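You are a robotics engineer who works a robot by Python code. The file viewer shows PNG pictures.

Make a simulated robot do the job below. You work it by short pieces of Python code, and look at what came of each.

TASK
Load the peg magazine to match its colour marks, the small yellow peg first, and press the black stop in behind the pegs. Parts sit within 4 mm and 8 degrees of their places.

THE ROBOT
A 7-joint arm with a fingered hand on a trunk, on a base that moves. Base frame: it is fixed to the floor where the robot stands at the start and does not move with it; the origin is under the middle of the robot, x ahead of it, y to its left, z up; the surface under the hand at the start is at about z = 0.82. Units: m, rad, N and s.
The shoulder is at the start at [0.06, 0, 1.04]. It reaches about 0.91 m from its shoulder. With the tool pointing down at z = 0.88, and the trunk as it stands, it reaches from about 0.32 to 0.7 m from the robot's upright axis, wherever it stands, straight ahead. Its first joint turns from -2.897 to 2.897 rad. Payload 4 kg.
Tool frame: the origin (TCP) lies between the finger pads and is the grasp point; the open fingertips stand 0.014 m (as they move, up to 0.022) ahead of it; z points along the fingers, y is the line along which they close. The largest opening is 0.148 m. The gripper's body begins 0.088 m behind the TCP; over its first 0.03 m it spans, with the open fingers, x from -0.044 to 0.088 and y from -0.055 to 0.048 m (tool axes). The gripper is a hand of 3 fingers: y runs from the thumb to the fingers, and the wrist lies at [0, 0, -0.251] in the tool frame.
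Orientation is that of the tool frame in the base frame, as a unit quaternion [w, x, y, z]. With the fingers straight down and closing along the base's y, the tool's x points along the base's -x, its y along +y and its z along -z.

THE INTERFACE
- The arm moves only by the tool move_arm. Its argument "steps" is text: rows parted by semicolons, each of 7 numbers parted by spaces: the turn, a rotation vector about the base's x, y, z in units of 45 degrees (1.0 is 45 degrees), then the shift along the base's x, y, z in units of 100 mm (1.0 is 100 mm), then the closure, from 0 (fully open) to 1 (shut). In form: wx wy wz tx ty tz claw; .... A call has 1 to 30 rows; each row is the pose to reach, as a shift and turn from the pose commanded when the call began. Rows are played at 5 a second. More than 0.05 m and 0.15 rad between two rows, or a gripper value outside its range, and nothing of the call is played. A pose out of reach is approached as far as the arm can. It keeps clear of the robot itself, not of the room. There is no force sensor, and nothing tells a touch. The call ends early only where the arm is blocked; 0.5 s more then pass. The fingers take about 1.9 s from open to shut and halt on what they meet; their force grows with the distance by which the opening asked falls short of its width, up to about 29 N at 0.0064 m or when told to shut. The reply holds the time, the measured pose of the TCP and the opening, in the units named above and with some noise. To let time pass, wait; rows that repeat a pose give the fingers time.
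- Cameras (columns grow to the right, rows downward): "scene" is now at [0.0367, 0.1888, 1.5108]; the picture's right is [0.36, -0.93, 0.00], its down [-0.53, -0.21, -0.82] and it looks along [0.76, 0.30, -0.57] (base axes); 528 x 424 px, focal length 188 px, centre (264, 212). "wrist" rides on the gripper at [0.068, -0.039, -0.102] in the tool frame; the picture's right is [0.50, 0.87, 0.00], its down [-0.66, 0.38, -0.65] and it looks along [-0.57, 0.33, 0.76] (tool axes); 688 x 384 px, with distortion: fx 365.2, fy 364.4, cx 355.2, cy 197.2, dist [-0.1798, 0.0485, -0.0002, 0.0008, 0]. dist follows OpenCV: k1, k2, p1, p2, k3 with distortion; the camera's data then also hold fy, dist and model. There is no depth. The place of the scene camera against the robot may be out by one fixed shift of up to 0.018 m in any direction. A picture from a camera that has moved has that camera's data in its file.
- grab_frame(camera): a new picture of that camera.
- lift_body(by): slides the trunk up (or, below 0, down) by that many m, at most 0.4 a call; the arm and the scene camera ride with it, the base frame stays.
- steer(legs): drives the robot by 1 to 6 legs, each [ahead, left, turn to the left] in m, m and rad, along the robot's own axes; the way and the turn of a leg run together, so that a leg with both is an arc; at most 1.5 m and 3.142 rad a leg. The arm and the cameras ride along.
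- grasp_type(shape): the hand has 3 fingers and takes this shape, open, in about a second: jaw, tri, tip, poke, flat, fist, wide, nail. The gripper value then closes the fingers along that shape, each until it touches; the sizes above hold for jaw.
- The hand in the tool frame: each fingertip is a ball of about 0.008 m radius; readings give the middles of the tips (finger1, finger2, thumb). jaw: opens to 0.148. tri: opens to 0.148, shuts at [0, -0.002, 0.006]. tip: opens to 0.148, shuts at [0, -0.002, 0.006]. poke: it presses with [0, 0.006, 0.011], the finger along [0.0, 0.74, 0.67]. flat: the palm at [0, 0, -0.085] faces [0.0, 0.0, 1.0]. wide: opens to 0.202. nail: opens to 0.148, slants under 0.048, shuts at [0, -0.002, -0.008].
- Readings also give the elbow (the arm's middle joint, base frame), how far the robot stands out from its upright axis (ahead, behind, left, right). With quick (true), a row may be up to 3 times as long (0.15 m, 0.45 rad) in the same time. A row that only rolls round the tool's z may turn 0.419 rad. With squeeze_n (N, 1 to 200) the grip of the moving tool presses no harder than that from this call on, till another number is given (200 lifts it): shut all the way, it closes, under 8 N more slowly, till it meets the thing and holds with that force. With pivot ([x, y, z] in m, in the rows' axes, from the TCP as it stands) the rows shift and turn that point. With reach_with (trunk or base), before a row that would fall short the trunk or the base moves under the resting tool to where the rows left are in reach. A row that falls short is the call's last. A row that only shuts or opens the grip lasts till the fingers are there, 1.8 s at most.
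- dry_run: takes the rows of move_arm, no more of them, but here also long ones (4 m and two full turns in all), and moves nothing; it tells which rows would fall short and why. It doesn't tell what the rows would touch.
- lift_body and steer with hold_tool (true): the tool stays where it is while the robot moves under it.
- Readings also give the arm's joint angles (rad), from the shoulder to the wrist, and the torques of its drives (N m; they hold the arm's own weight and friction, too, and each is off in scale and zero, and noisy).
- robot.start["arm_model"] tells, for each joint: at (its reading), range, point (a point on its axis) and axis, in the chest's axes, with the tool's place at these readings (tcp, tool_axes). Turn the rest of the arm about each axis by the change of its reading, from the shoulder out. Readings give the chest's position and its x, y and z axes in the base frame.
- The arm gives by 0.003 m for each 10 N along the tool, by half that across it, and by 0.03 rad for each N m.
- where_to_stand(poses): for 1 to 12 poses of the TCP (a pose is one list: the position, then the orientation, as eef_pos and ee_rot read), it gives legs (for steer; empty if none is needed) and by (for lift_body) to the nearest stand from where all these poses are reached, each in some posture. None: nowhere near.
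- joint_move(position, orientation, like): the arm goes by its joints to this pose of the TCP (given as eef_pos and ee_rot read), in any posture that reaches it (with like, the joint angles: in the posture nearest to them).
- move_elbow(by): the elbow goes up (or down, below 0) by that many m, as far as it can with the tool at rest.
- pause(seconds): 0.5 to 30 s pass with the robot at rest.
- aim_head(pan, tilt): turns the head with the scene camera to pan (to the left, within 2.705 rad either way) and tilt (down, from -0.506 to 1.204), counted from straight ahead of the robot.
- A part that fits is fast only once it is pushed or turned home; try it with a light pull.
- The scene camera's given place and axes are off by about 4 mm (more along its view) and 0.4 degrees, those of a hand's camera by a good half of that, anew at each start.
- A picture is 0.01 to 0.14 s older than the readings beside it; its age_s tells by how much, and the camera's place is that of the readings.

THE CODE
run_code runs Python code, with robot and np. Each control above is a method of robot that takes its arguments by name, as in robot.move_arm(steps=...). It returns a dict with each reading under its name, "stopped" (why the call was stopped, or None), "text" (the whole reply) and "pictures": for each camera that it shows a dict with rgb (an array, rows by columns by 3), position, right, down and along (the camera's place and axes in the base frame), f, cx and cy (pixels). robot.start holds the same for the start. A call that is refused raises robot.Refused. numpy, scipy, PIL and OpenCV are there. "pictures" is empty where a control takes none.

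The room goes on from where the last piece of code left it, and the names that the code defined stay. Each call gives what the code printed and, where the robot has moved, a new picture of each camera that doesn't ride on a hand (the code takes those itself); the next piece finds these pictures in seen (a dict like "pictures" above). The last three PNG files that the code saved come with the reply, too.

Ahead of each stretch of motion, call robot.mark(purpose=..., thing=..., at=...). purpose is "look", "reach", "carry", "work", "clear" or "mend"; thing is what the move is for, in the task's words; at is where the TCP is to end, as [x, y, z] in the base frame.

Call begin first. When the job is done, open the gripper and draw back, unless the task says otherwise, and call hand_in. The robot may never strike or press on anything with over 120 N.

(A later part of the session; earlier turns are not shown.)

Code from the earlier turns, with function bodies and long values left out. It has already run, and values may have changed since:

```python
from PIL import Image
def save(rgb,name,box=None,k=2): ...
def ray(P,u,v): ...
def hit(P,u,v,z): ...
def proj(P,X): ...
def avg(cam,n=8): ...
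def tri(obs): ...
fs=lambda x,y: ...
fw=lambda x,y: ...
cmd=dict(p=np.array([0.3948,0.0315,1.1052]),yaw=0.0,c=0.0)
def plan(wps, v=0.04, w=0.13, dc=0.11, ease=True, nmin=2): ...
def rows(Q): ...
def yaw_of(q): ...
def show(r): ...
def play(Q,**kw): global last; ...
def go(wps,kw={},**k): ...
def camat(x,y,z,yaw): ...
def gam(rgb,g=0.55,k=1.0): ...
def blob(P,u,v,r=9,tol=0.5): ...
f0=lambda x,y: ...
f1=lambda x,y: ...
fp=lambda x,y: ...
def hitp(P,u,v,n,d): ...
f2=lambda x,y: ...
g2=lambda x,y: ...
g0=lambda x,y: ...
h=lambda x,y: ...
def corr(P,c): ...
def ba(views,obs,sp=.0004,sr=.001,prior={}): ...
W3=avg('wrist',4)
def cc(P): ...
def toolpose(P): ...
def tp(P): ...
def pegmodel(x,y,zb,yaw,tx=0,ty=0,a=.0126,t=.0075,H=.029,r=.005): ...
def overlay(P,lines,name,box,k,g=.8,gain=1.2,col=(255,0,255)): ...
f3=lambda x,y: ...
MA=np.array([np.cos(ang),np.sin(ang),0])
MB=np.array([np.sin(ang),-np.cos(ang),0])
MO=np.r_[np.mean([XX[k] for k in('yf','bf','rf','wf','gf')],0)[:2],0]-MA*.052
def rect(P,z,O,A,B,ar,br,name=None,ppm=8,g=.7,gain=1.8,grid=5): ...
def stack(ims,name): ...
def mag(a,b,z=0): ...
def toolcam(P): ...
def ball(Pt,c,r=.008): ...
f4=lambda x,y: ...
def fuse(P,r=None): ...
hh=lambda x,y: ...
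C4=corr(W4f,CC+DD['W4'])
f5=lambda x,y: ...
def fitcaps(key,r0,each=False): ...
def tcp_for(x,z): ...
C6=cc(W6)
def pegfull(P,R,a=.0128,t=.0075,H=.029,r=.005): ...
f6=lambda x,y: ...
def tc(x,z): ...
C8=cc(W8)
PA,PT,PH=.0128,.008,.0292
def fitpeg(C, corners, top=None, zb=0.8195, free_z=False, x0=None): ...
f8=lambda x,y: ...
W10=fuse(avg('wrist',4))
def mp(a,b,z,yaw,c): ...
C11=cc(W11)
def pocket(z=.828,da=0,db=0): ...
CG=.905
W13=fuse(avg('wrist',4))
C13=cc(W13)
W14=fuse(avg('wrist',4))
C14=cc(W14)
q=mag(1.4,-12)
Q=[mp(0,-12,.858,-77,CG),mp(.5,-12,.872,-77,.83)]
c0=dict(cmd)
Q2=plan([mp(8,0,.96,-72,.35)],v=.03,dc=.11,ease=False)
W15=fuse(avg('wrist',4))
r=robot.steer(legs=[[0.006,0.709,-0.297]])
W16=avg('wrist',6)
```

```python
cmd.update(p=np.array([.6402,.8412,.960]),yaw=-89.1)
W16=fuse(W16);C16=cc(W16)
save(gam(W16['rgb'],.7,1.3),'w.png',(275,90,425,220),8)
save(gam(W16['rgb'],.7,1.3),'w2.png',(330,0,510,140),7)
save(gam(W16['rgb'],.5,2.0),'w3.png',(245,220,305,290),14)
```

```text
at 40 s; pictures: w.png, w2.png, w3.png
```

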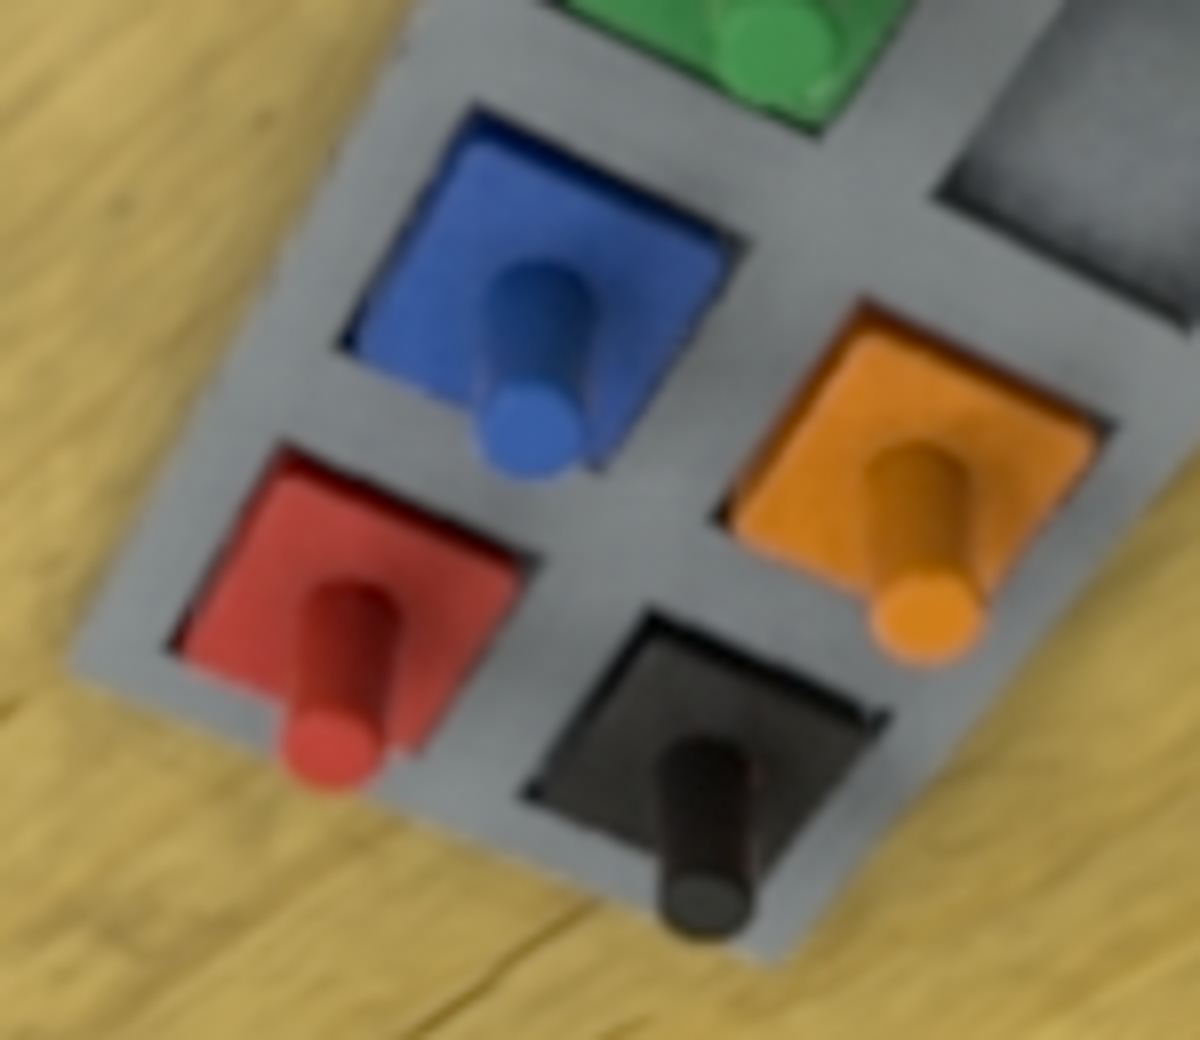

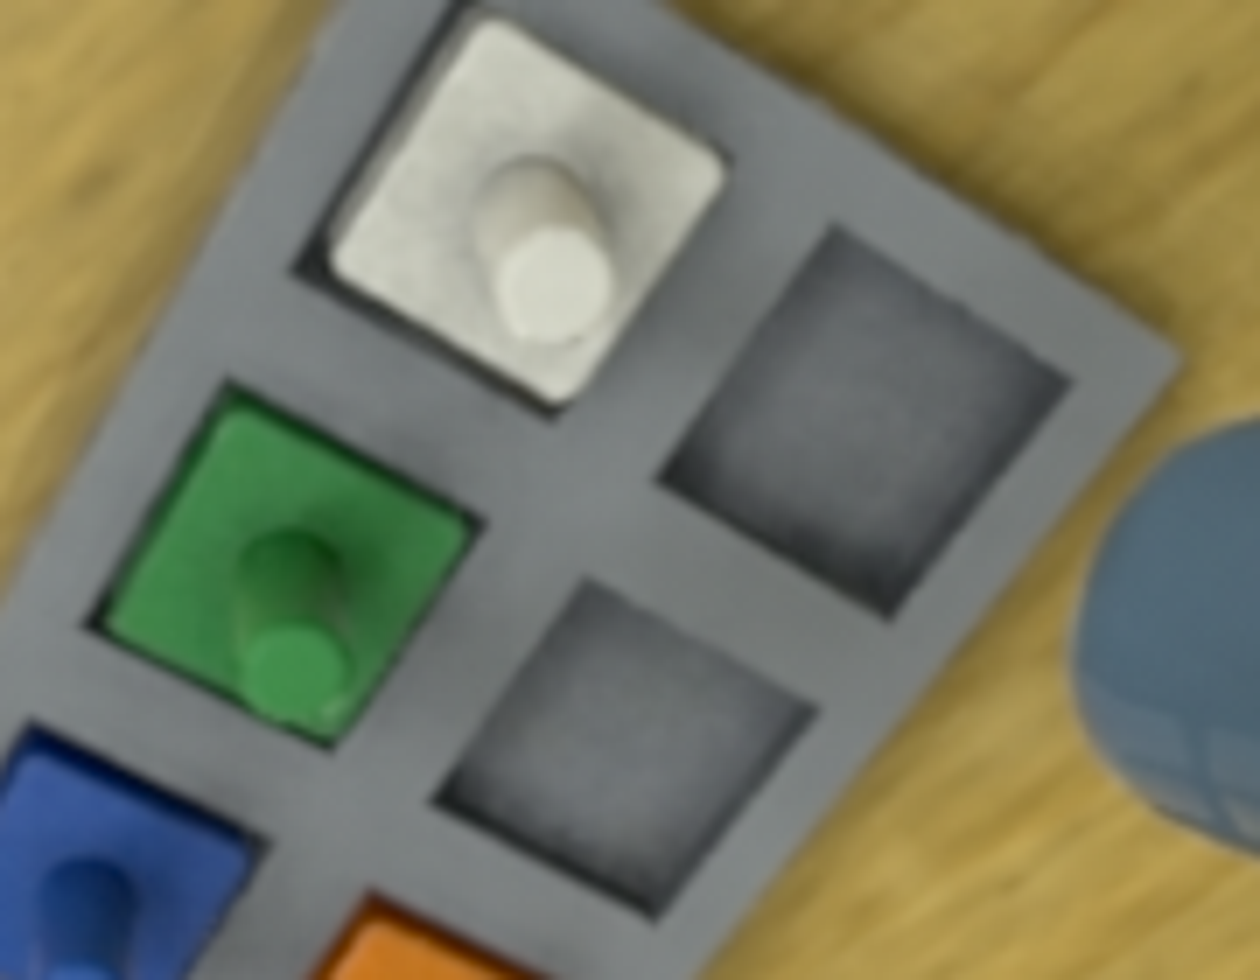

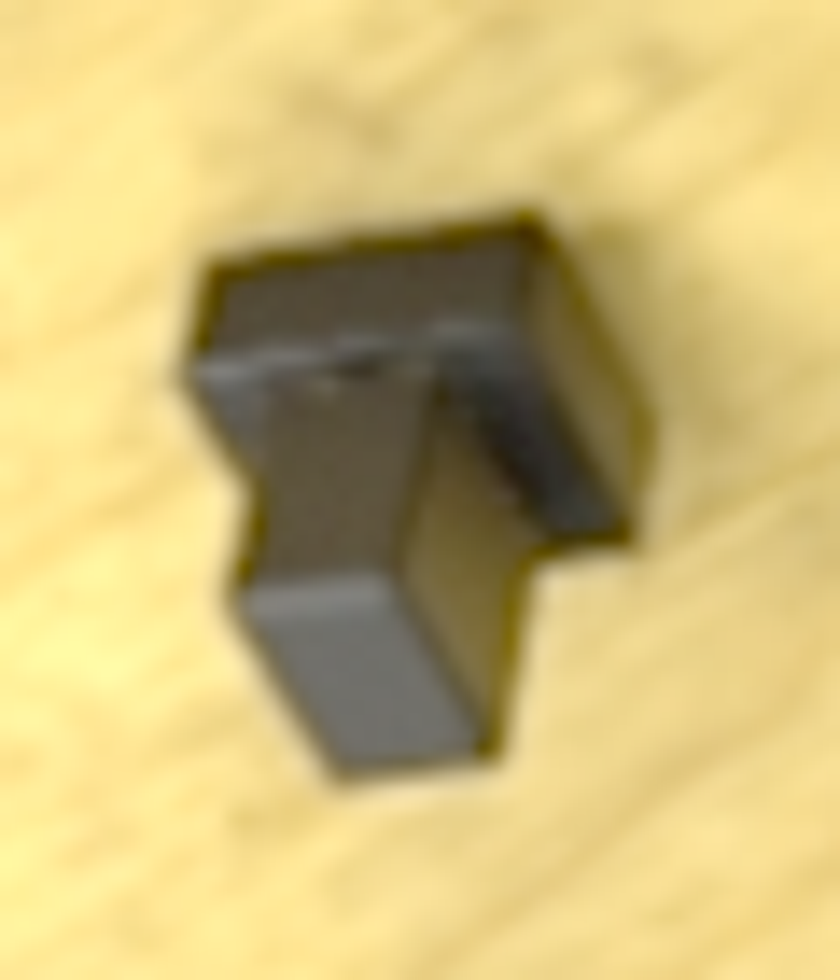

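```python
fa=lambda x,y:np.array((275+x/8-.5,90+y/8-.5));fb=lambda x,y:np.array((330+x/7-.5,y/7-.5));fc=lambda x,y:np.array((245+x/14-.5,220+y/14-.5))
PG=dict(blue=([fa(474,133),fa(738,262),fa(347,352)],fa(530,432)),red=([fa(283,473),fa(532,580),fa(177,655)],fa(333,748)),
 white=([fb(486,8),fb(733,172),fb(563,411),fb(323,256)],fb(553,285)),green=([fb(233,398),fb(477,533),fb(330,745),fb(95,628)],fb(296,675)),orange=([fa(866,320),fa(1108,440),fa(722,528)],fa(927,618)))
PP={}
for k,(cs,top) in PG.items():
    print(k);PP[k]=fitpeg(C16,cs,top,zb=.822);fitpeg(C16,cs,top,zb=.822,free_z=True)
for z in (.826,.828,.83):
    N=np.array([hit(C16,*fb(*p),z) for p in [(835,224),(1074,381),(889,622),(655,482),(586,577),(821,711),(657,921),(429,802)]]+[hit(C16,*fa(*p),z) for p in [(65,668),(778,968)]]+[hit(C16,*fb(1186,353),z)])
    print(z,np.linalg.norm(N[0]-N[1]),np.linalg.norm(N[1]-N[2]),np.linalg.norm(N[0]-N[4]),np.linalg.norm(N[8]-N[9]),np.linalg.norm(N[9]-N[10]),np.degrees(np.arctan2(*(N[10]-N[9])[1::-1])))
Bt=np.array([hit(C16,*fc(*p),.819) for p in [(205,258),(537,208),(657,430)]]);print(Bt,np.linalg.norm(Bt[0]-Bt[1]),np.linalg.norm(Bt[2]-Bt[1]),(Bt[0]+Bt[2])/2,np.degrees(np.arctan2(*(Bt[1]-Bt[0])[1::-1])),np.degrees(np.arctan2(*(Bt[2]-Bt[1])[1::-1])))
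```

```text
blue
peg [0.6589 0.7871] yaw 1.1 z 0.822 res [ 0.6  0.  -0.8 -0.2  0.2  0.1  0.   0.1]
peg [0.6581 0.7888] yaw 1.1 z 0.8252 res [ 0.5 -0.2 -0.5 -0.3 -0.1  0.2  0.1  0.3]
red
peg [0.6603 0.7472] yaw 1.1 z 0.822 res [ 0.6 -0.5 -0.7 -0.3  0.2  0.2 -0.1  0.6]
peg [0.6602 0.7474] yaw 1.1 z 0.8222 res [ 0.6 -0.5 -0.7 -0.3  0.2  0.3 -0.1  0.6]
white
peg [0.6575 0.8683] yaw 89.6 z 0.822 res [ 0.5  0.4 -0.8 -0.1 -0.5 -0.9  0.5  0.5  0.3  0.1]
peg [0.6563 0.8691] yaw 89.6 z 0.8265 res [ 0.4 -0.2 -0.2 -0.2 -0.5 -0.4 -0.1  0.6  0.4  0.3]
green
peg [0.6578 0.8276] yaw 1.3 z 0.822 res [ 0.5  0.7 -1.  -0.  -0.1 -0.3  1.2 -0.3 -0.5 -0.1]
peg [0.656 0.83 ] yaw 1.3 z 0.829 res [ 0.2 -0.1 -0.2 -0.3  0.1  0.3  0.4 -0.2 -0.4  0.3]
orange
peg [0.6988 0.7885] yaw 1.7 z 0.822 res [ 0.3  0.5 -1.1  0.   0.6 -0.3  0.2 -0.4]
peg [0.6958 0.7921] yaw 1.7 z 0.8291 res [ 0.1 -0.1 -0.3 -0.1 -0.1 -0.   0.3  0.2]
0.826 0.02865122490350788 0.029069211353994238 0.04044405456777359 0.0847460625346191 0.1655175059362822 91.76929301730326
0.828 0.028408027312342404 0.028822465806389225 0.040100756971214464 0.08402672022591888 0.16411255871762107 91.76929301730327
0.83 0.02816482972117693 0.02857572025878421 0.03975745937465556 0.08330737791721866 0.16270761149895982 91.76929301730323
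[[0.65200057 0.6316629  0.819     ]
 [0.670392   0.64900341 0.819     ]
 [0.68727993 0.63161884 0.819     ]] 0.025277225843646334 0.024236856684918276 [0.66964025 0.63164087 0.819     ] 43.315350358278764 -45.83022001424491
at 40 s; pictures: none, as the robot has not moved
```

```python
robot.mark(purpose='reach',thing='blue peg',at=[.659,.7875,.850])
Q=plan([(.655,.80,.915,-89,.62),(.659,.7875,.884,-89,.76)],v=.026,dc=.1)
def cleanc(Q,c0=None):
    Q=np.array(Q,float);c=cmd['c'] if c0 is None else c0;end=Q[-1,4]
    for q in Q:
        if q[4]!=end and abs(q[4]-end)<.03: q[4]=end
        if abs(q[4]-c)<.03 and q[4]!=end: q[4]=c
        c=q[4]
    return Q
Q=cleanc(Q);print(Q.round(3));play(Q)
W17=fuse(avg('wrist',4));C17=cc(W17);print(tp(W17))
L=[]
for k in PP: L+=pegmodel(PP[k][0],PP[k][1],.822,PP[k][2],a=PA,t=PT,H=PH)[1::2]
overlay(C17,L,'w.png',(260,0,500,240),5)
```

```text
[[  0.643   0.834   0.955 -89.078   0.387]
 [  0.648   0.82    0.943 -89.037   0.468]
 [  0.652   0.808   0.927 -89.007   0.555]
 [  0.656   0.798   0.911 -89.      0.642]
 [  0.658   0.79    0.893 -89.      0.723]
 [  0.659   0.788   0.884 -89.      0.76 ]]
t 41.3 stopped None pos [0.6594, 0.7873, 0.8823] cmd [0.659  0.7875 0.884 ] yaw (np.float64(-89.02776407030724), array([-0.16,  0.16])) -89.0 grip 0.0382 c 0.76
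 tips [[0.0241, 0.0139, 0.0059], [-0.0236, 0.0143, 0.0066], [-0.0004, -0.0266, 0.0063]] q [-0.604, 0.602, -0.119, 1.606, 0.08, 0.935, 0.143] tau [0.18, -16.08, -1.08, -5.43, -0.12, -0.09, 0.08]
(array([0.6589, 0.7875, 0.8834]), np.float64(-89.0), array([-0.14,  0.14]))
at 41 s; pictures: scene, w.png
```

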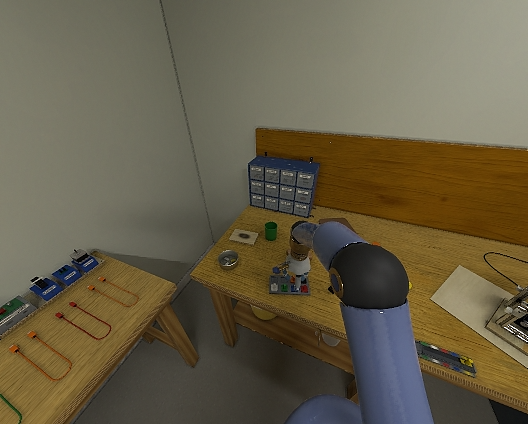

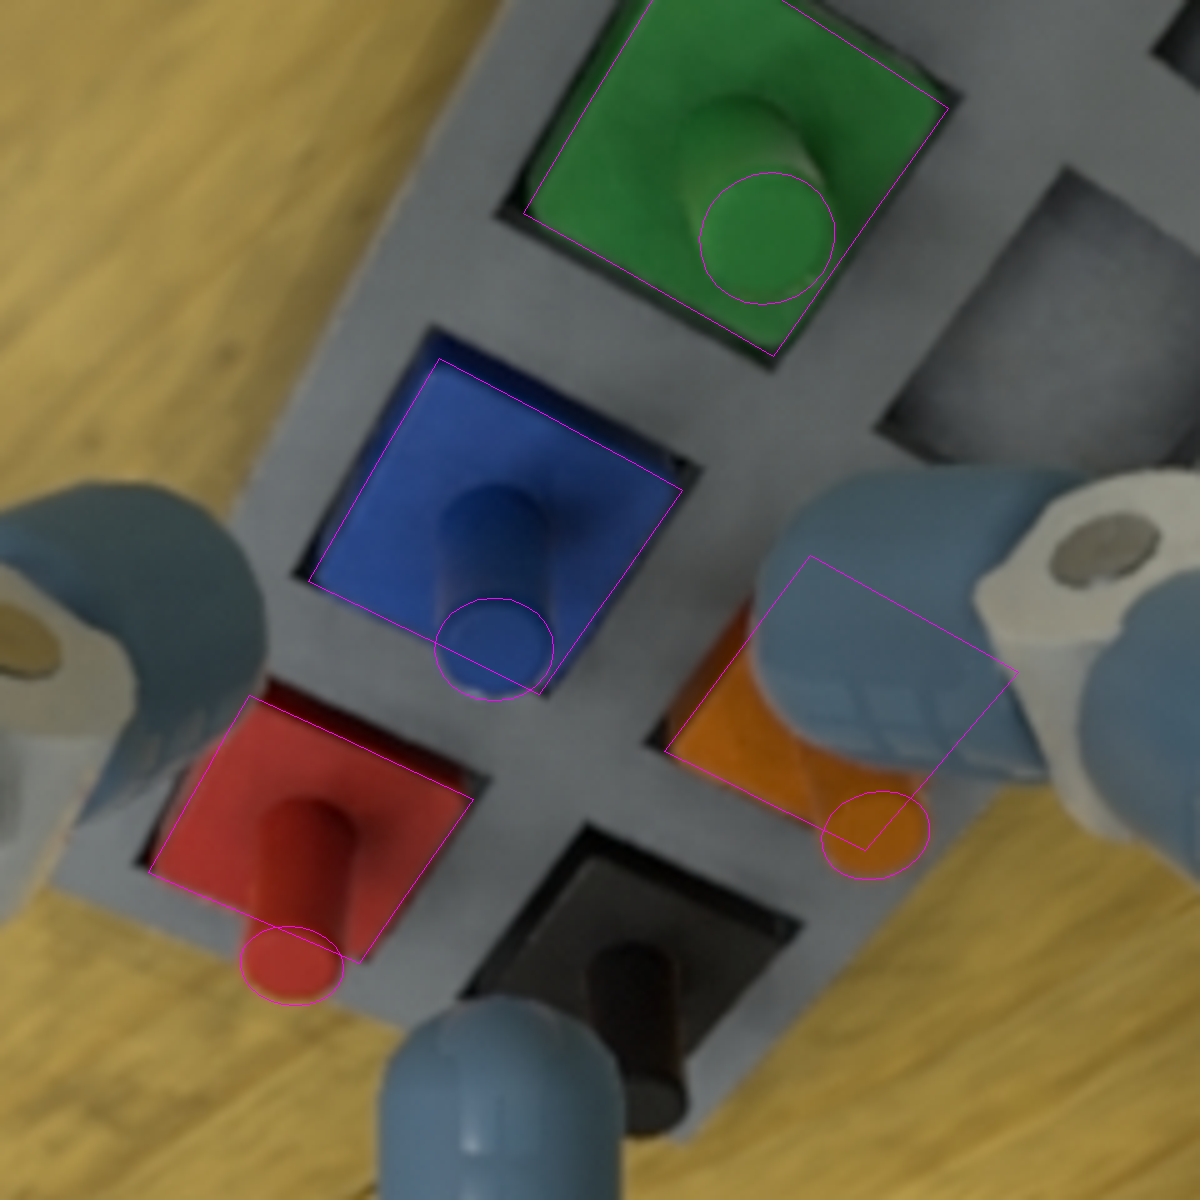

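```python
CO=.885
def fetch(name,x,y,yaw,zg=.8488,pre=None):
    robot.mark(purpose='reach',thing=name,at=[x,y,zg])
    if pre is None:
        Q=plan([(x,y,zg,yaw,CO)],v=.013);Q[:,4]=CO
    else: Q=pre
    Q=np.vstack([Q,Q[-1]]);Q[-1,4]=1
    r=play(Q,squeeze_n=5);return r
def carry(name,yaw,a=131,b=-12,zh=.864):
    x,y,z=cmd['p'];y0=cmd['yaw'];e=mag(a,b,zh)
    robot.mark(purpose='carry',thing=name,at=list(mag(a,b,.851)))
    up=np.array([[x,y,z+dz,y0,1] for dz in(.003,.009,.017,.027)])
    c0=dict(cmd);cmd.update(p=up[-1,:3].copy())
    d=np.array([e[0]-x,e[1]-y]);L=np.linalg.norm(d);d/=L
    Q=plan([(x+d[0]*.012,y+d[1]*.012,z+.043,y0,1),(x+d[0]*L*.45,y+d[1]*L*.45,z+.052,(y0+yaw)/2,1),(e[0]-d[0]*.04,e[1]-d[1]*.04,zh+.014,yaw,1),(*e,yaw,1)],v=.036)
    cmd.update(c0);return play(np.vstack([up,Q]))
def look(): 
    P=fuse(avg('wrist',4));return P,cc(P)
r=fetch('blue peg',.6592,.7871,-89)
W18,C18=look()
overlay(C18,pegmodel(.6589,.7871,.822,1.1,a=PA,t=PT,H=PH),'w2.png',(280,80,440,240),5)
if .003<r['grip_width']<.010:
    carry('blue peg',-107.3)
    W19,C19=look();q=mag(131,-12);print(tp(W19))
    overlay(C19,pegmodel(q[0],q[1],.864-.0272,72.9,a=PA,t=PT,H=PH)+pocket(),'w.png',(260,30,460,210),6)
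```

```text
t 43.9 stopped None pos [0.6584, 0.7867, 0.8469] cmd [0.6592 0.7871 0.8488] yaw (np.float64(-89.02776407030724), array([-0.16,  0.16])) -89.0 grip 0.0125 c 1.0
 tips [[0.0081, 0.0049, 0.0051], [-0.0096, 0.0047, 0.0049], [0.0001, -0.0129, 0.0045]] q [-0.597, 0.658, -0.112, 1.635, 0.087, 0.852, 0.138] tau [0.56, -15.64, -0.84, -5.25, -0.03, 0.03, 0.04]
at 44 s; pictures: scene, w2.png
```

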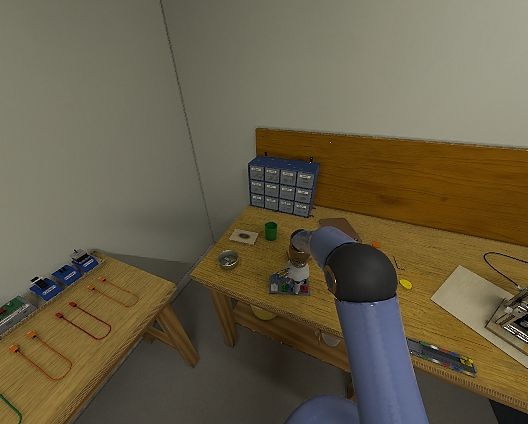

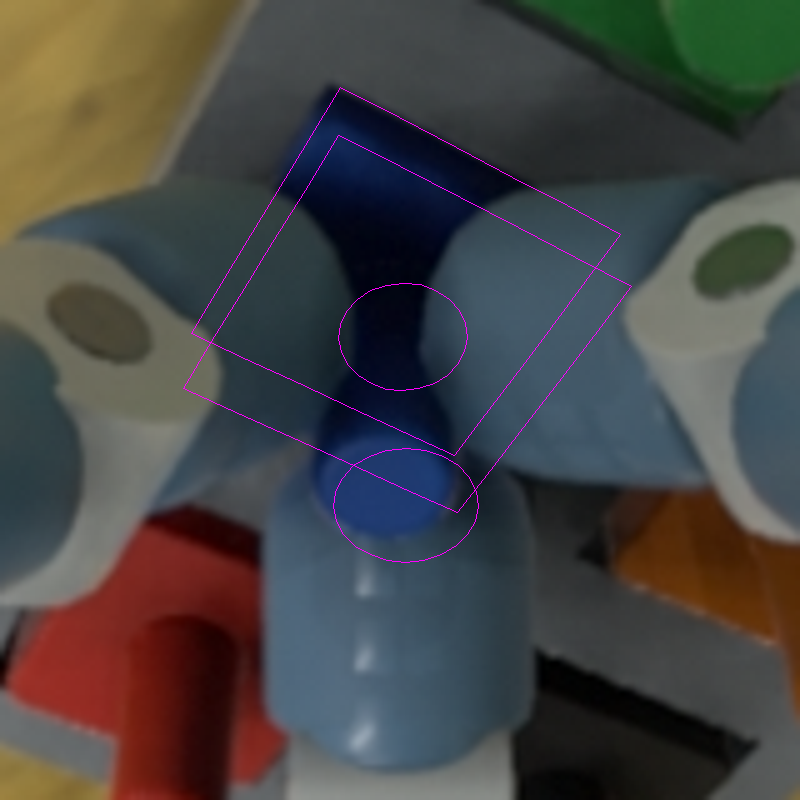

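```python
robot.mark(purpose='carry',thing='blue peg',at=[.6592,.7871,.854])
play([[.6592,.7871,z,-89,1] for z in (.8505,.8525,.854)])
W19,C19=look()
ims=[]
for P in (W18,W19,W3,W10):
    save(gam(P['rgb'],.6,1.4),'t.png',(230,85,490,245),4);ims.append(Image.open('t.png').copy())
stack(ims[:2],'w.png');stack(ims[2:],'w2.png')
```

```text
t 44.8 stopped None pos [0.6585, 0.7859, 0.8543] cmd [0.6592 0.7871 0.854 ] yaw (np.float64(-89.02776407030724), array([-0.16,  0.16])) -89.0 grip 0.0116 c 1.0
 tips [[0.0091, 0.006, 0.0057], [-0.0096, 0.0047, 0.0049], [0.0002, -0.0115, 0.0047]] q [-0.597, 0.649, -0.112, 1.632, 0.086, 0.864, 0.138] tau [0.41, -15.83, -0.91, -5.73, -0.05, 0.06, 0.06]
at 45 s; pictures: scene, t.png, w.png, w2.png
```

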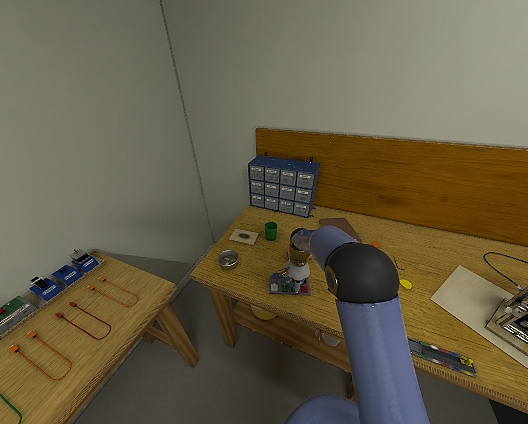

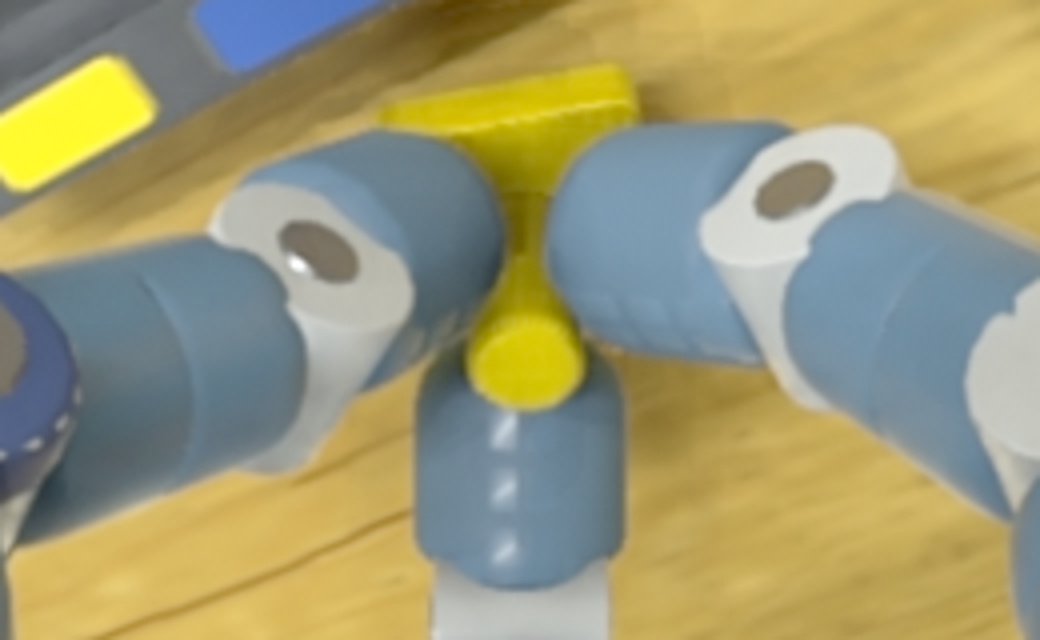

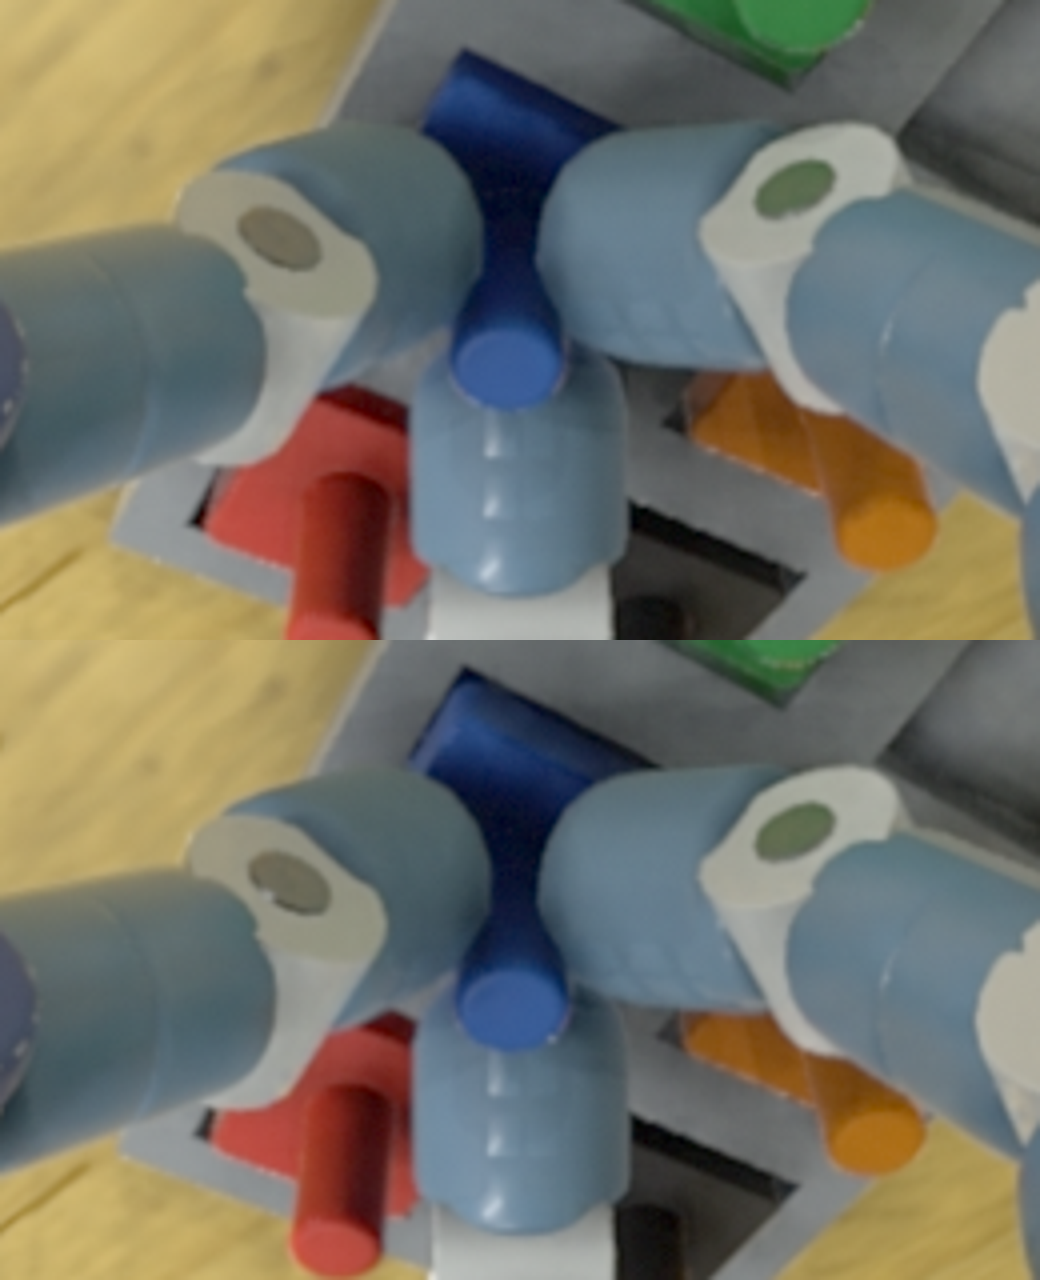

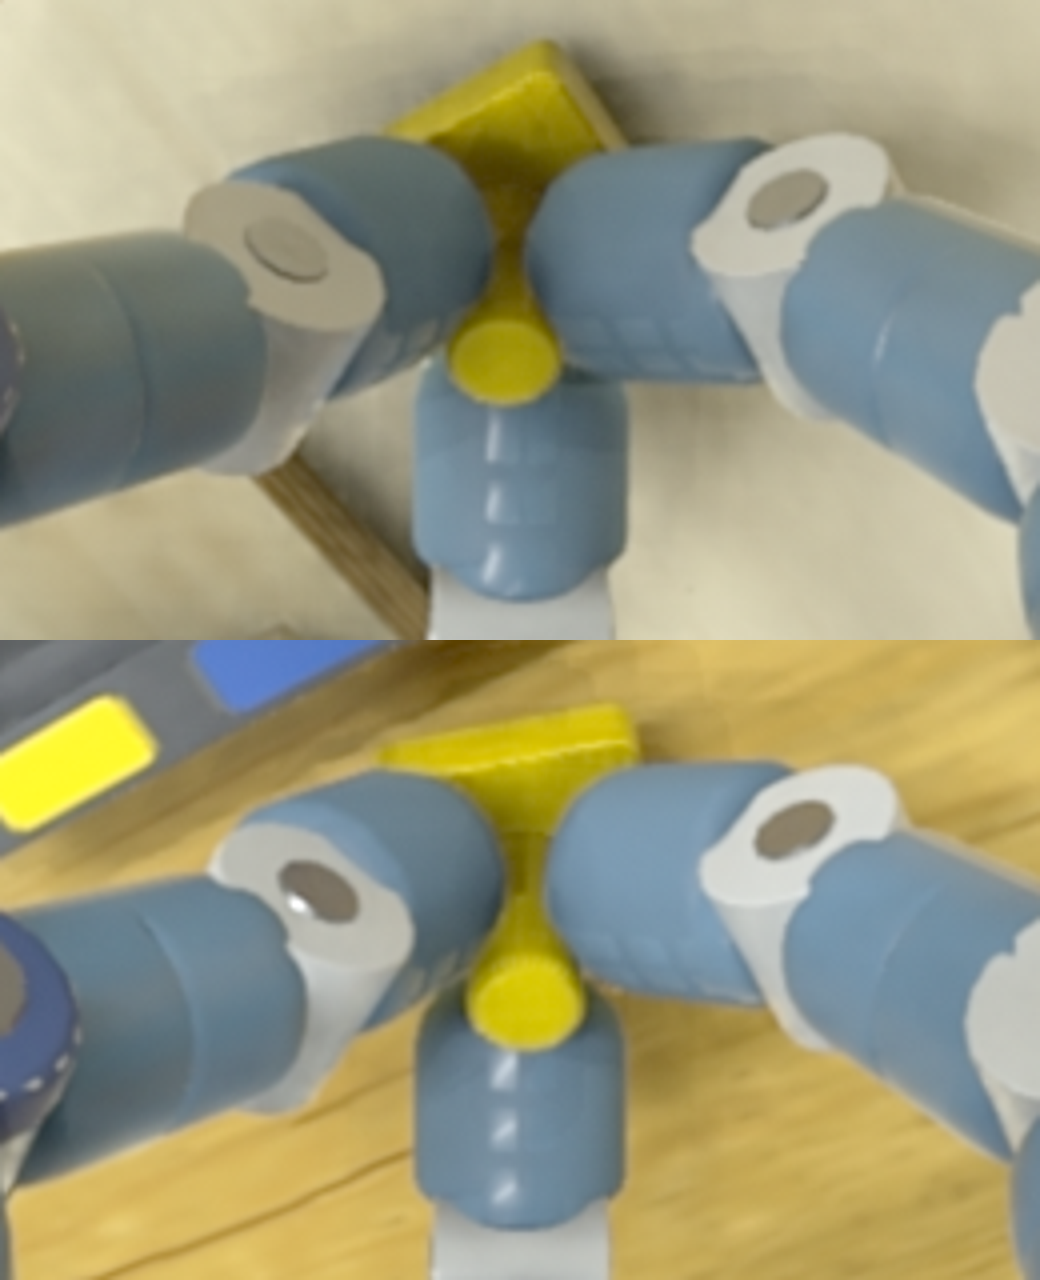

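```python
r=robot.pause(seconds=1.0);last=r;show(r)
W20,C20=look()
ims=[]
for P in (W19,W20):
    save(gam(P['rgb'],.6,1.4),'t0.png',(230,85,490,245),4);ims.append(Image.open('t0.png').copy())
import os;os.remove('t0.png')
stack(ims,'w.png')
```

```text
t 45.8 stopped None pos [0.6586, 0.786, 0.8543] cmd [0.6592 0.7871 0.854 ] yaw (np.float64(-89.02776407030724), array([-0.16,  0.16])) -89.0 grip 0.0116 c 1.0
 tips [[0.0091, 0.006, 0.0057], [-0.0096, 0.0047, 0.0049], [0.0002, -0.0115, 0.0047]] q [-0.597, 0.649, -0.112, 1.63, 0.086, 0.866, 0.14] tau [0.51, -16.13, -0.87, -5.47, -0.07, 0.0, 0.04]
at 46 s; pictures: scene, w.png
```

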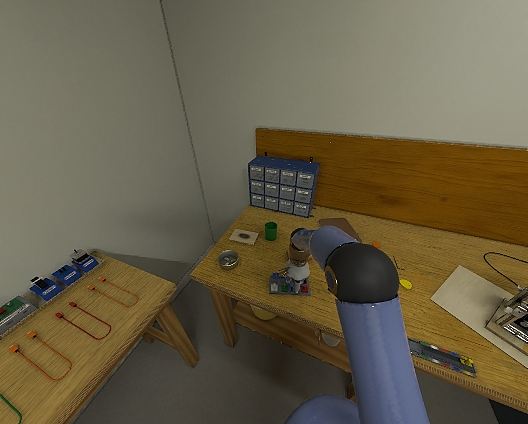

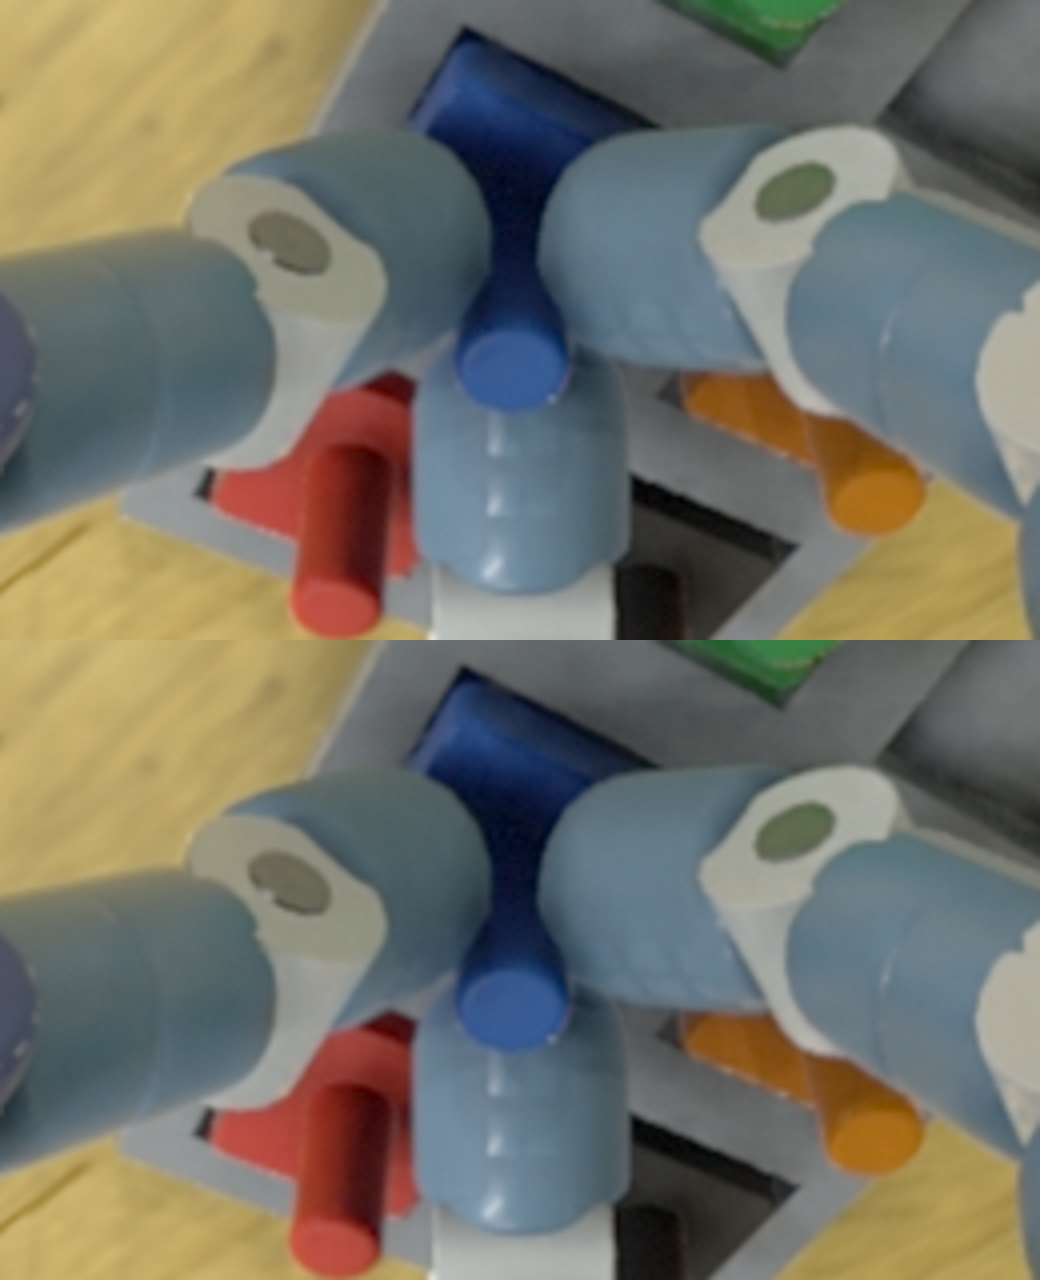

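```python
carry('blue peg',-107.3)
W21,C21=look();q=mag(131,-12);print(tp(W21))
overlay(C21,pegmodel(q[0],q[1],.864-.0272,72.9,a=PA,t=PT,H=PH)+pocket(),'w.png',(260,30,460,210),6,g=.65,gain=1.4)
save(W21['rgb'],'w2.png',None,2)
```

```text
t 49.6 stopped None pos [0.4855, 0.4147, 0.8632] cmd [0.4875 0.4148 0.864 ] yaw (np.float64(-106.99365311101444), array([ 0.14, -0.18])) -107.3 grip 0.0116 c 1.0
 tips [[0.0091, 0.006, 0.0057], [-0.0096, 0.0047, 0.0049], [0.0002, -0.0115, 0.0047]] q [0.12, 0.443, -0.328, 1.988, 0.204, 0.744, -0.572] tau [0.18, -13.04, -1.62, -4.65, -0.12, -0.06, 0.05]
(array([0.4866, 0.4144, 0.8635]), np.float64(-106.98), array([0.17, 0.03]))
at 50 s; pictures: scene, w.png, w2.png
```

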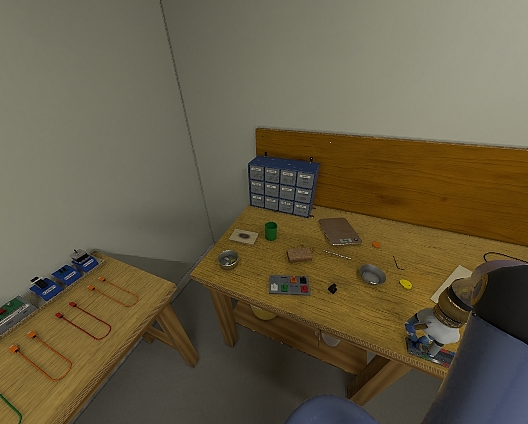

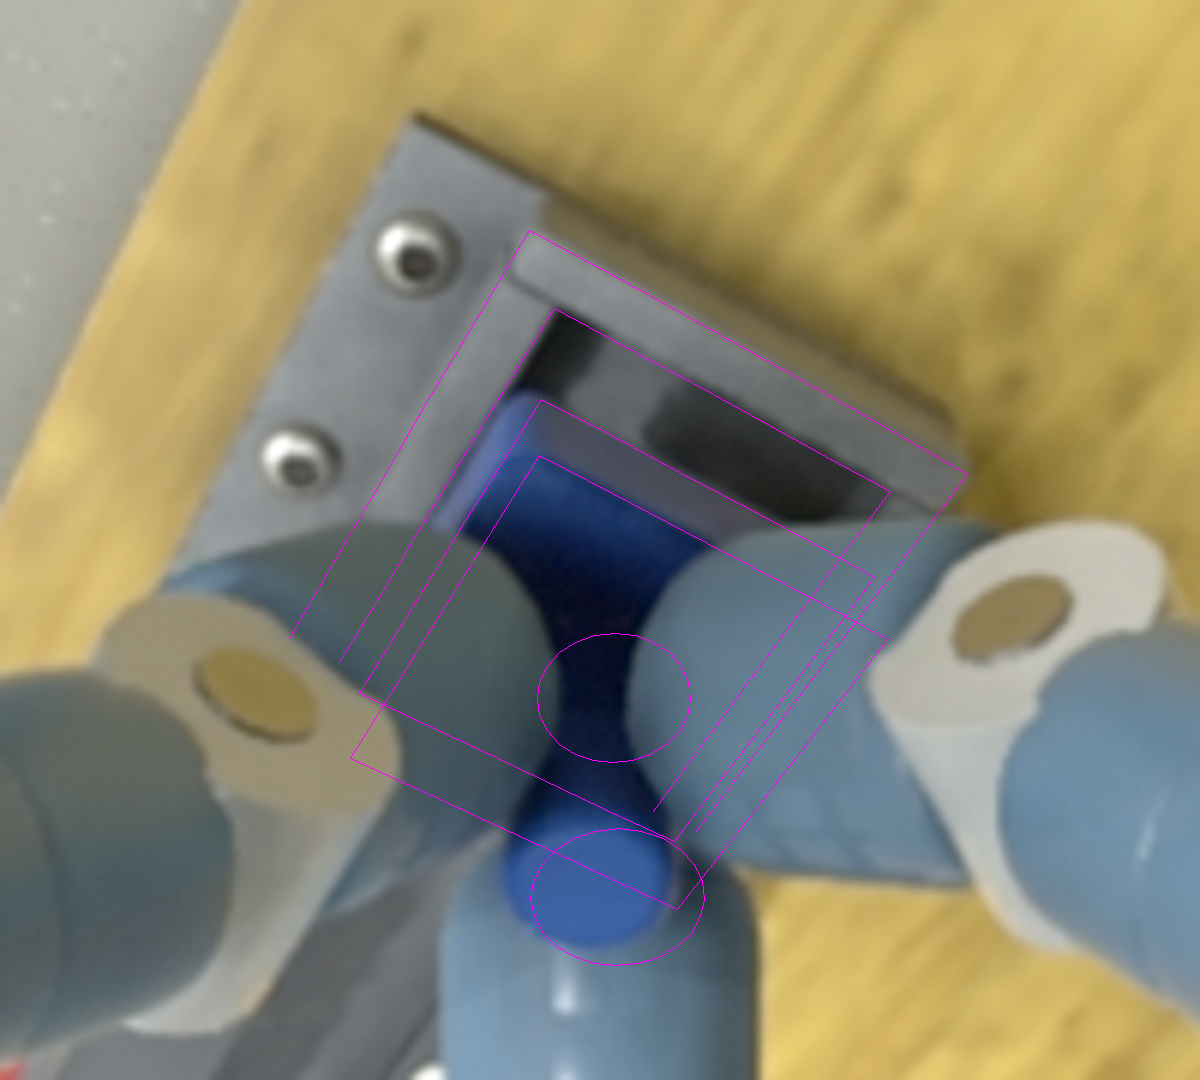

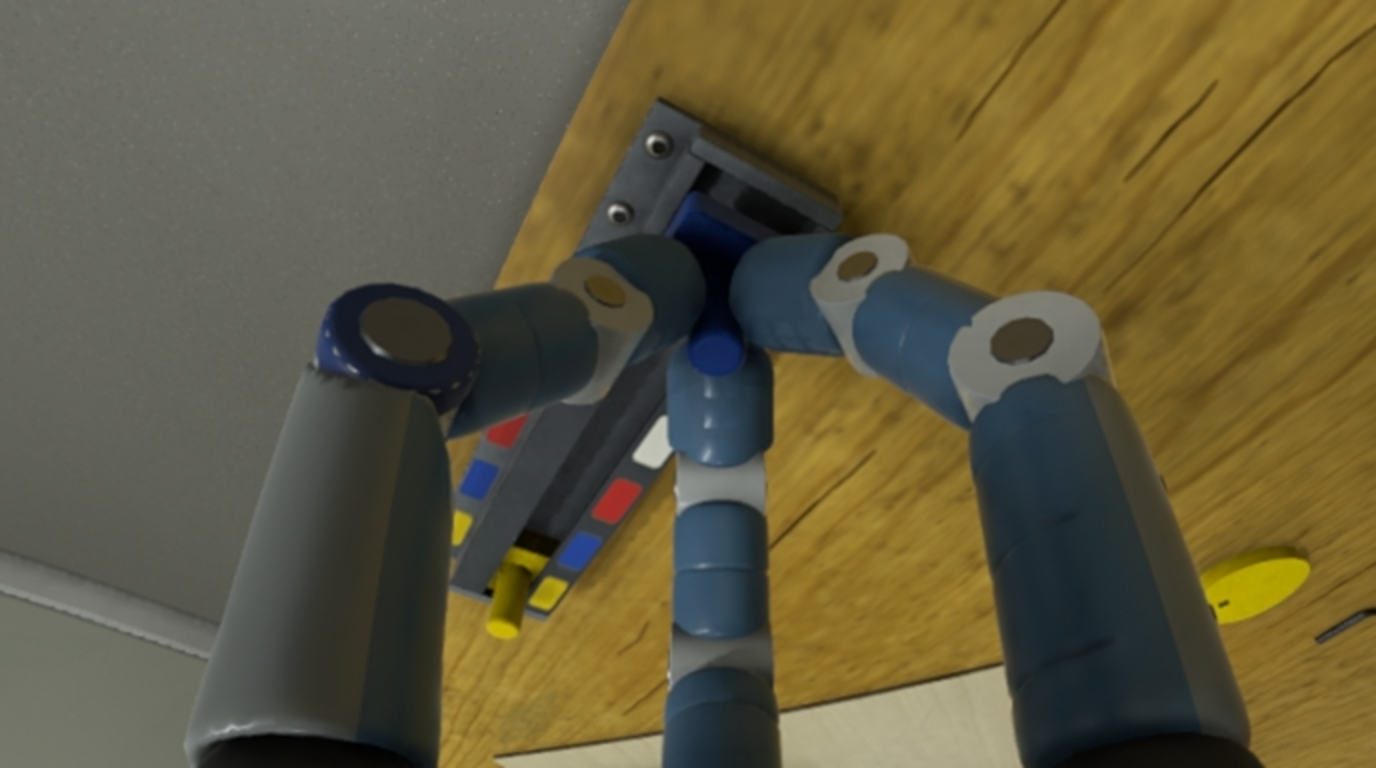

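```python
def lower(a,b,yaw,zs=(.8615,.858,.854,.8512)):
    play([mp(a,b,z,yaw,1) for z in zs]);P,C=look();print(tp(P));q=mag(131,-12)
    overlay(C,pegmodel(q[0],q[1],zs[-1]-.0272,72.9,a=PA,t=PT,H=PH)+pocket(),'w.png',(260,30,460,210),6,g=.65,gain=1.4);return P,C
W22,C22=lower(131.5,-10.3,-107.3)
```

```text
t 50.7 stopped None pos [0.4869, 0.4132, 0.8499] cmd [0.4893 0.4148 0.8512] yaw (np.float64(-107.08536058253078), array([0.18, 0.14])) -107.3 grip 0.0115 c 1.0
 tips [[0.0091, 0.006, 0.0057], [-0.0096, 0.0047, 0.0049], [0.0002, -0.0115, 0.0047]] q [0.126, 0.471, -0.319, 1.993, 0.215, 0.712, -0.576] tau [0.6, -13.18, -1.5, -4.71, -0.02, -0.07, 0.03]
(array([0.4879, 0.414 , 0.8504]), np.float64(-107.06), array([0.21, 0.12]))
at 51 s; pictures: scene, w.png
```

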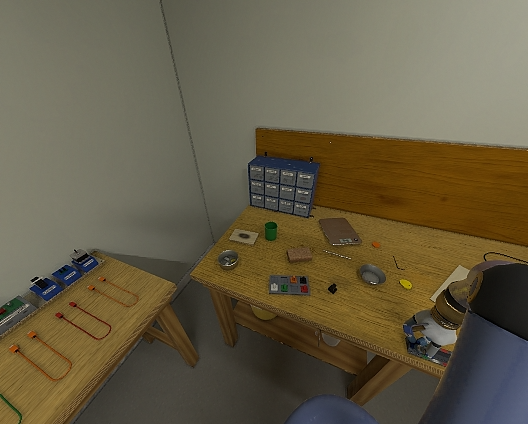

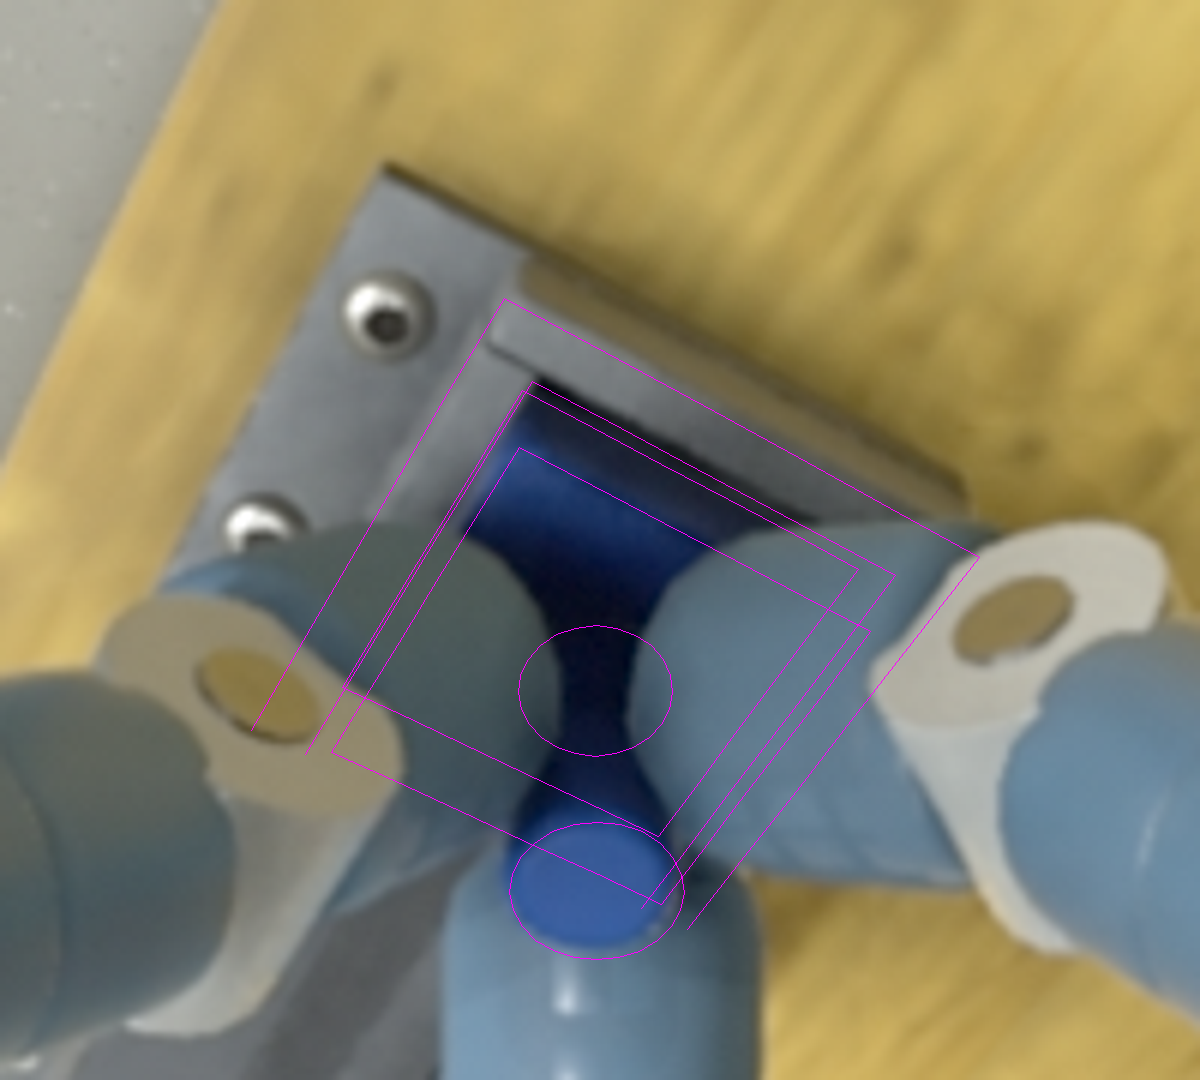

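```python
ZS=.8543;BS=-11.2
def slide(name,aend,yawe=-82):
    d=cmd['p']-MO;a=d@MA*1000;b=d@MB*1000;z=cmd['p'][2];y0=cmd['yaw']
    robot.mark(purpose='work',thing=name,at=list(mag(aend,BS,ZS)))
    Y=lambda f:y0+(yawe-y0)*f
    Q=[mp(a,b,z+.0006,y0,CG),mp(a,b,z+.0018,Y(.05),CG),mp(a-.7,BS,ZS,Y(.2),CG),mp(a-4.5,BS,ZS,Y(.42),CG),mp(a-11,BS,ZS,Y(.68),CG),mp(a-19,BS,ZS,Y(.9),CG)]
    a0=a-19;L=a0-(aend+8);n=max(1,int(np.ceil(L/15)))
    if L>2:
        Q+=[mp(a0-L*(i+1)/n,BS,ZS,yawe,CG) for i in range(n)]
    Q+=[mp(aend+2.5,BS,ZS,yawe,CG),mp(aend,BS,ZS,yawe,CG)]
    play(Q);P,C=look();print(tp(P));L=[]
    for i in range(5):
        q=mag(1.2+26*i,-12);L+=pegmodel(q[0],q[1],.8225,72.9,a=PA,t=PT,H=PH)[3:]
    overlay(C,L+[np.array([mag(a,b,.8348) for a,b in [(110,-18.2),(-11.5,-18.2),(-11.5,-5.6),(110,-5.6)]])],'w.png',(180,40,480,300),4,g=.65,gain=1.4);return P,C
W23,C23=slide('blue peg',25.5)
```

```text
t 53.9 stopped None pos [0.4555, 0.3143, 0.8546] cmd [0.4574 0.3137 0.8543] yaw (np.float64(-81.97320456916148), array([-0.1 ,  0.24])) -82.0 grip 0.0138 c 0.905
 tips [[0.0128, 0.0074, 0.0056], [-0.0132, 0.007, 0.0061], [-0.0002, -0.0145, 0.0059]] q [0.44, 0.565, -0.213, 1.794, 0.161, 0.794, -1.171] tau [0.44, -14.75, -1.39, -4.93, -0.08, -0.09, 0.03]
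(array([0.4563, 0.3138, 0.8544]), np.float64(-81.97), array([-0.19,  0.16]))
at 54 s; pictures: scene, w.png
```

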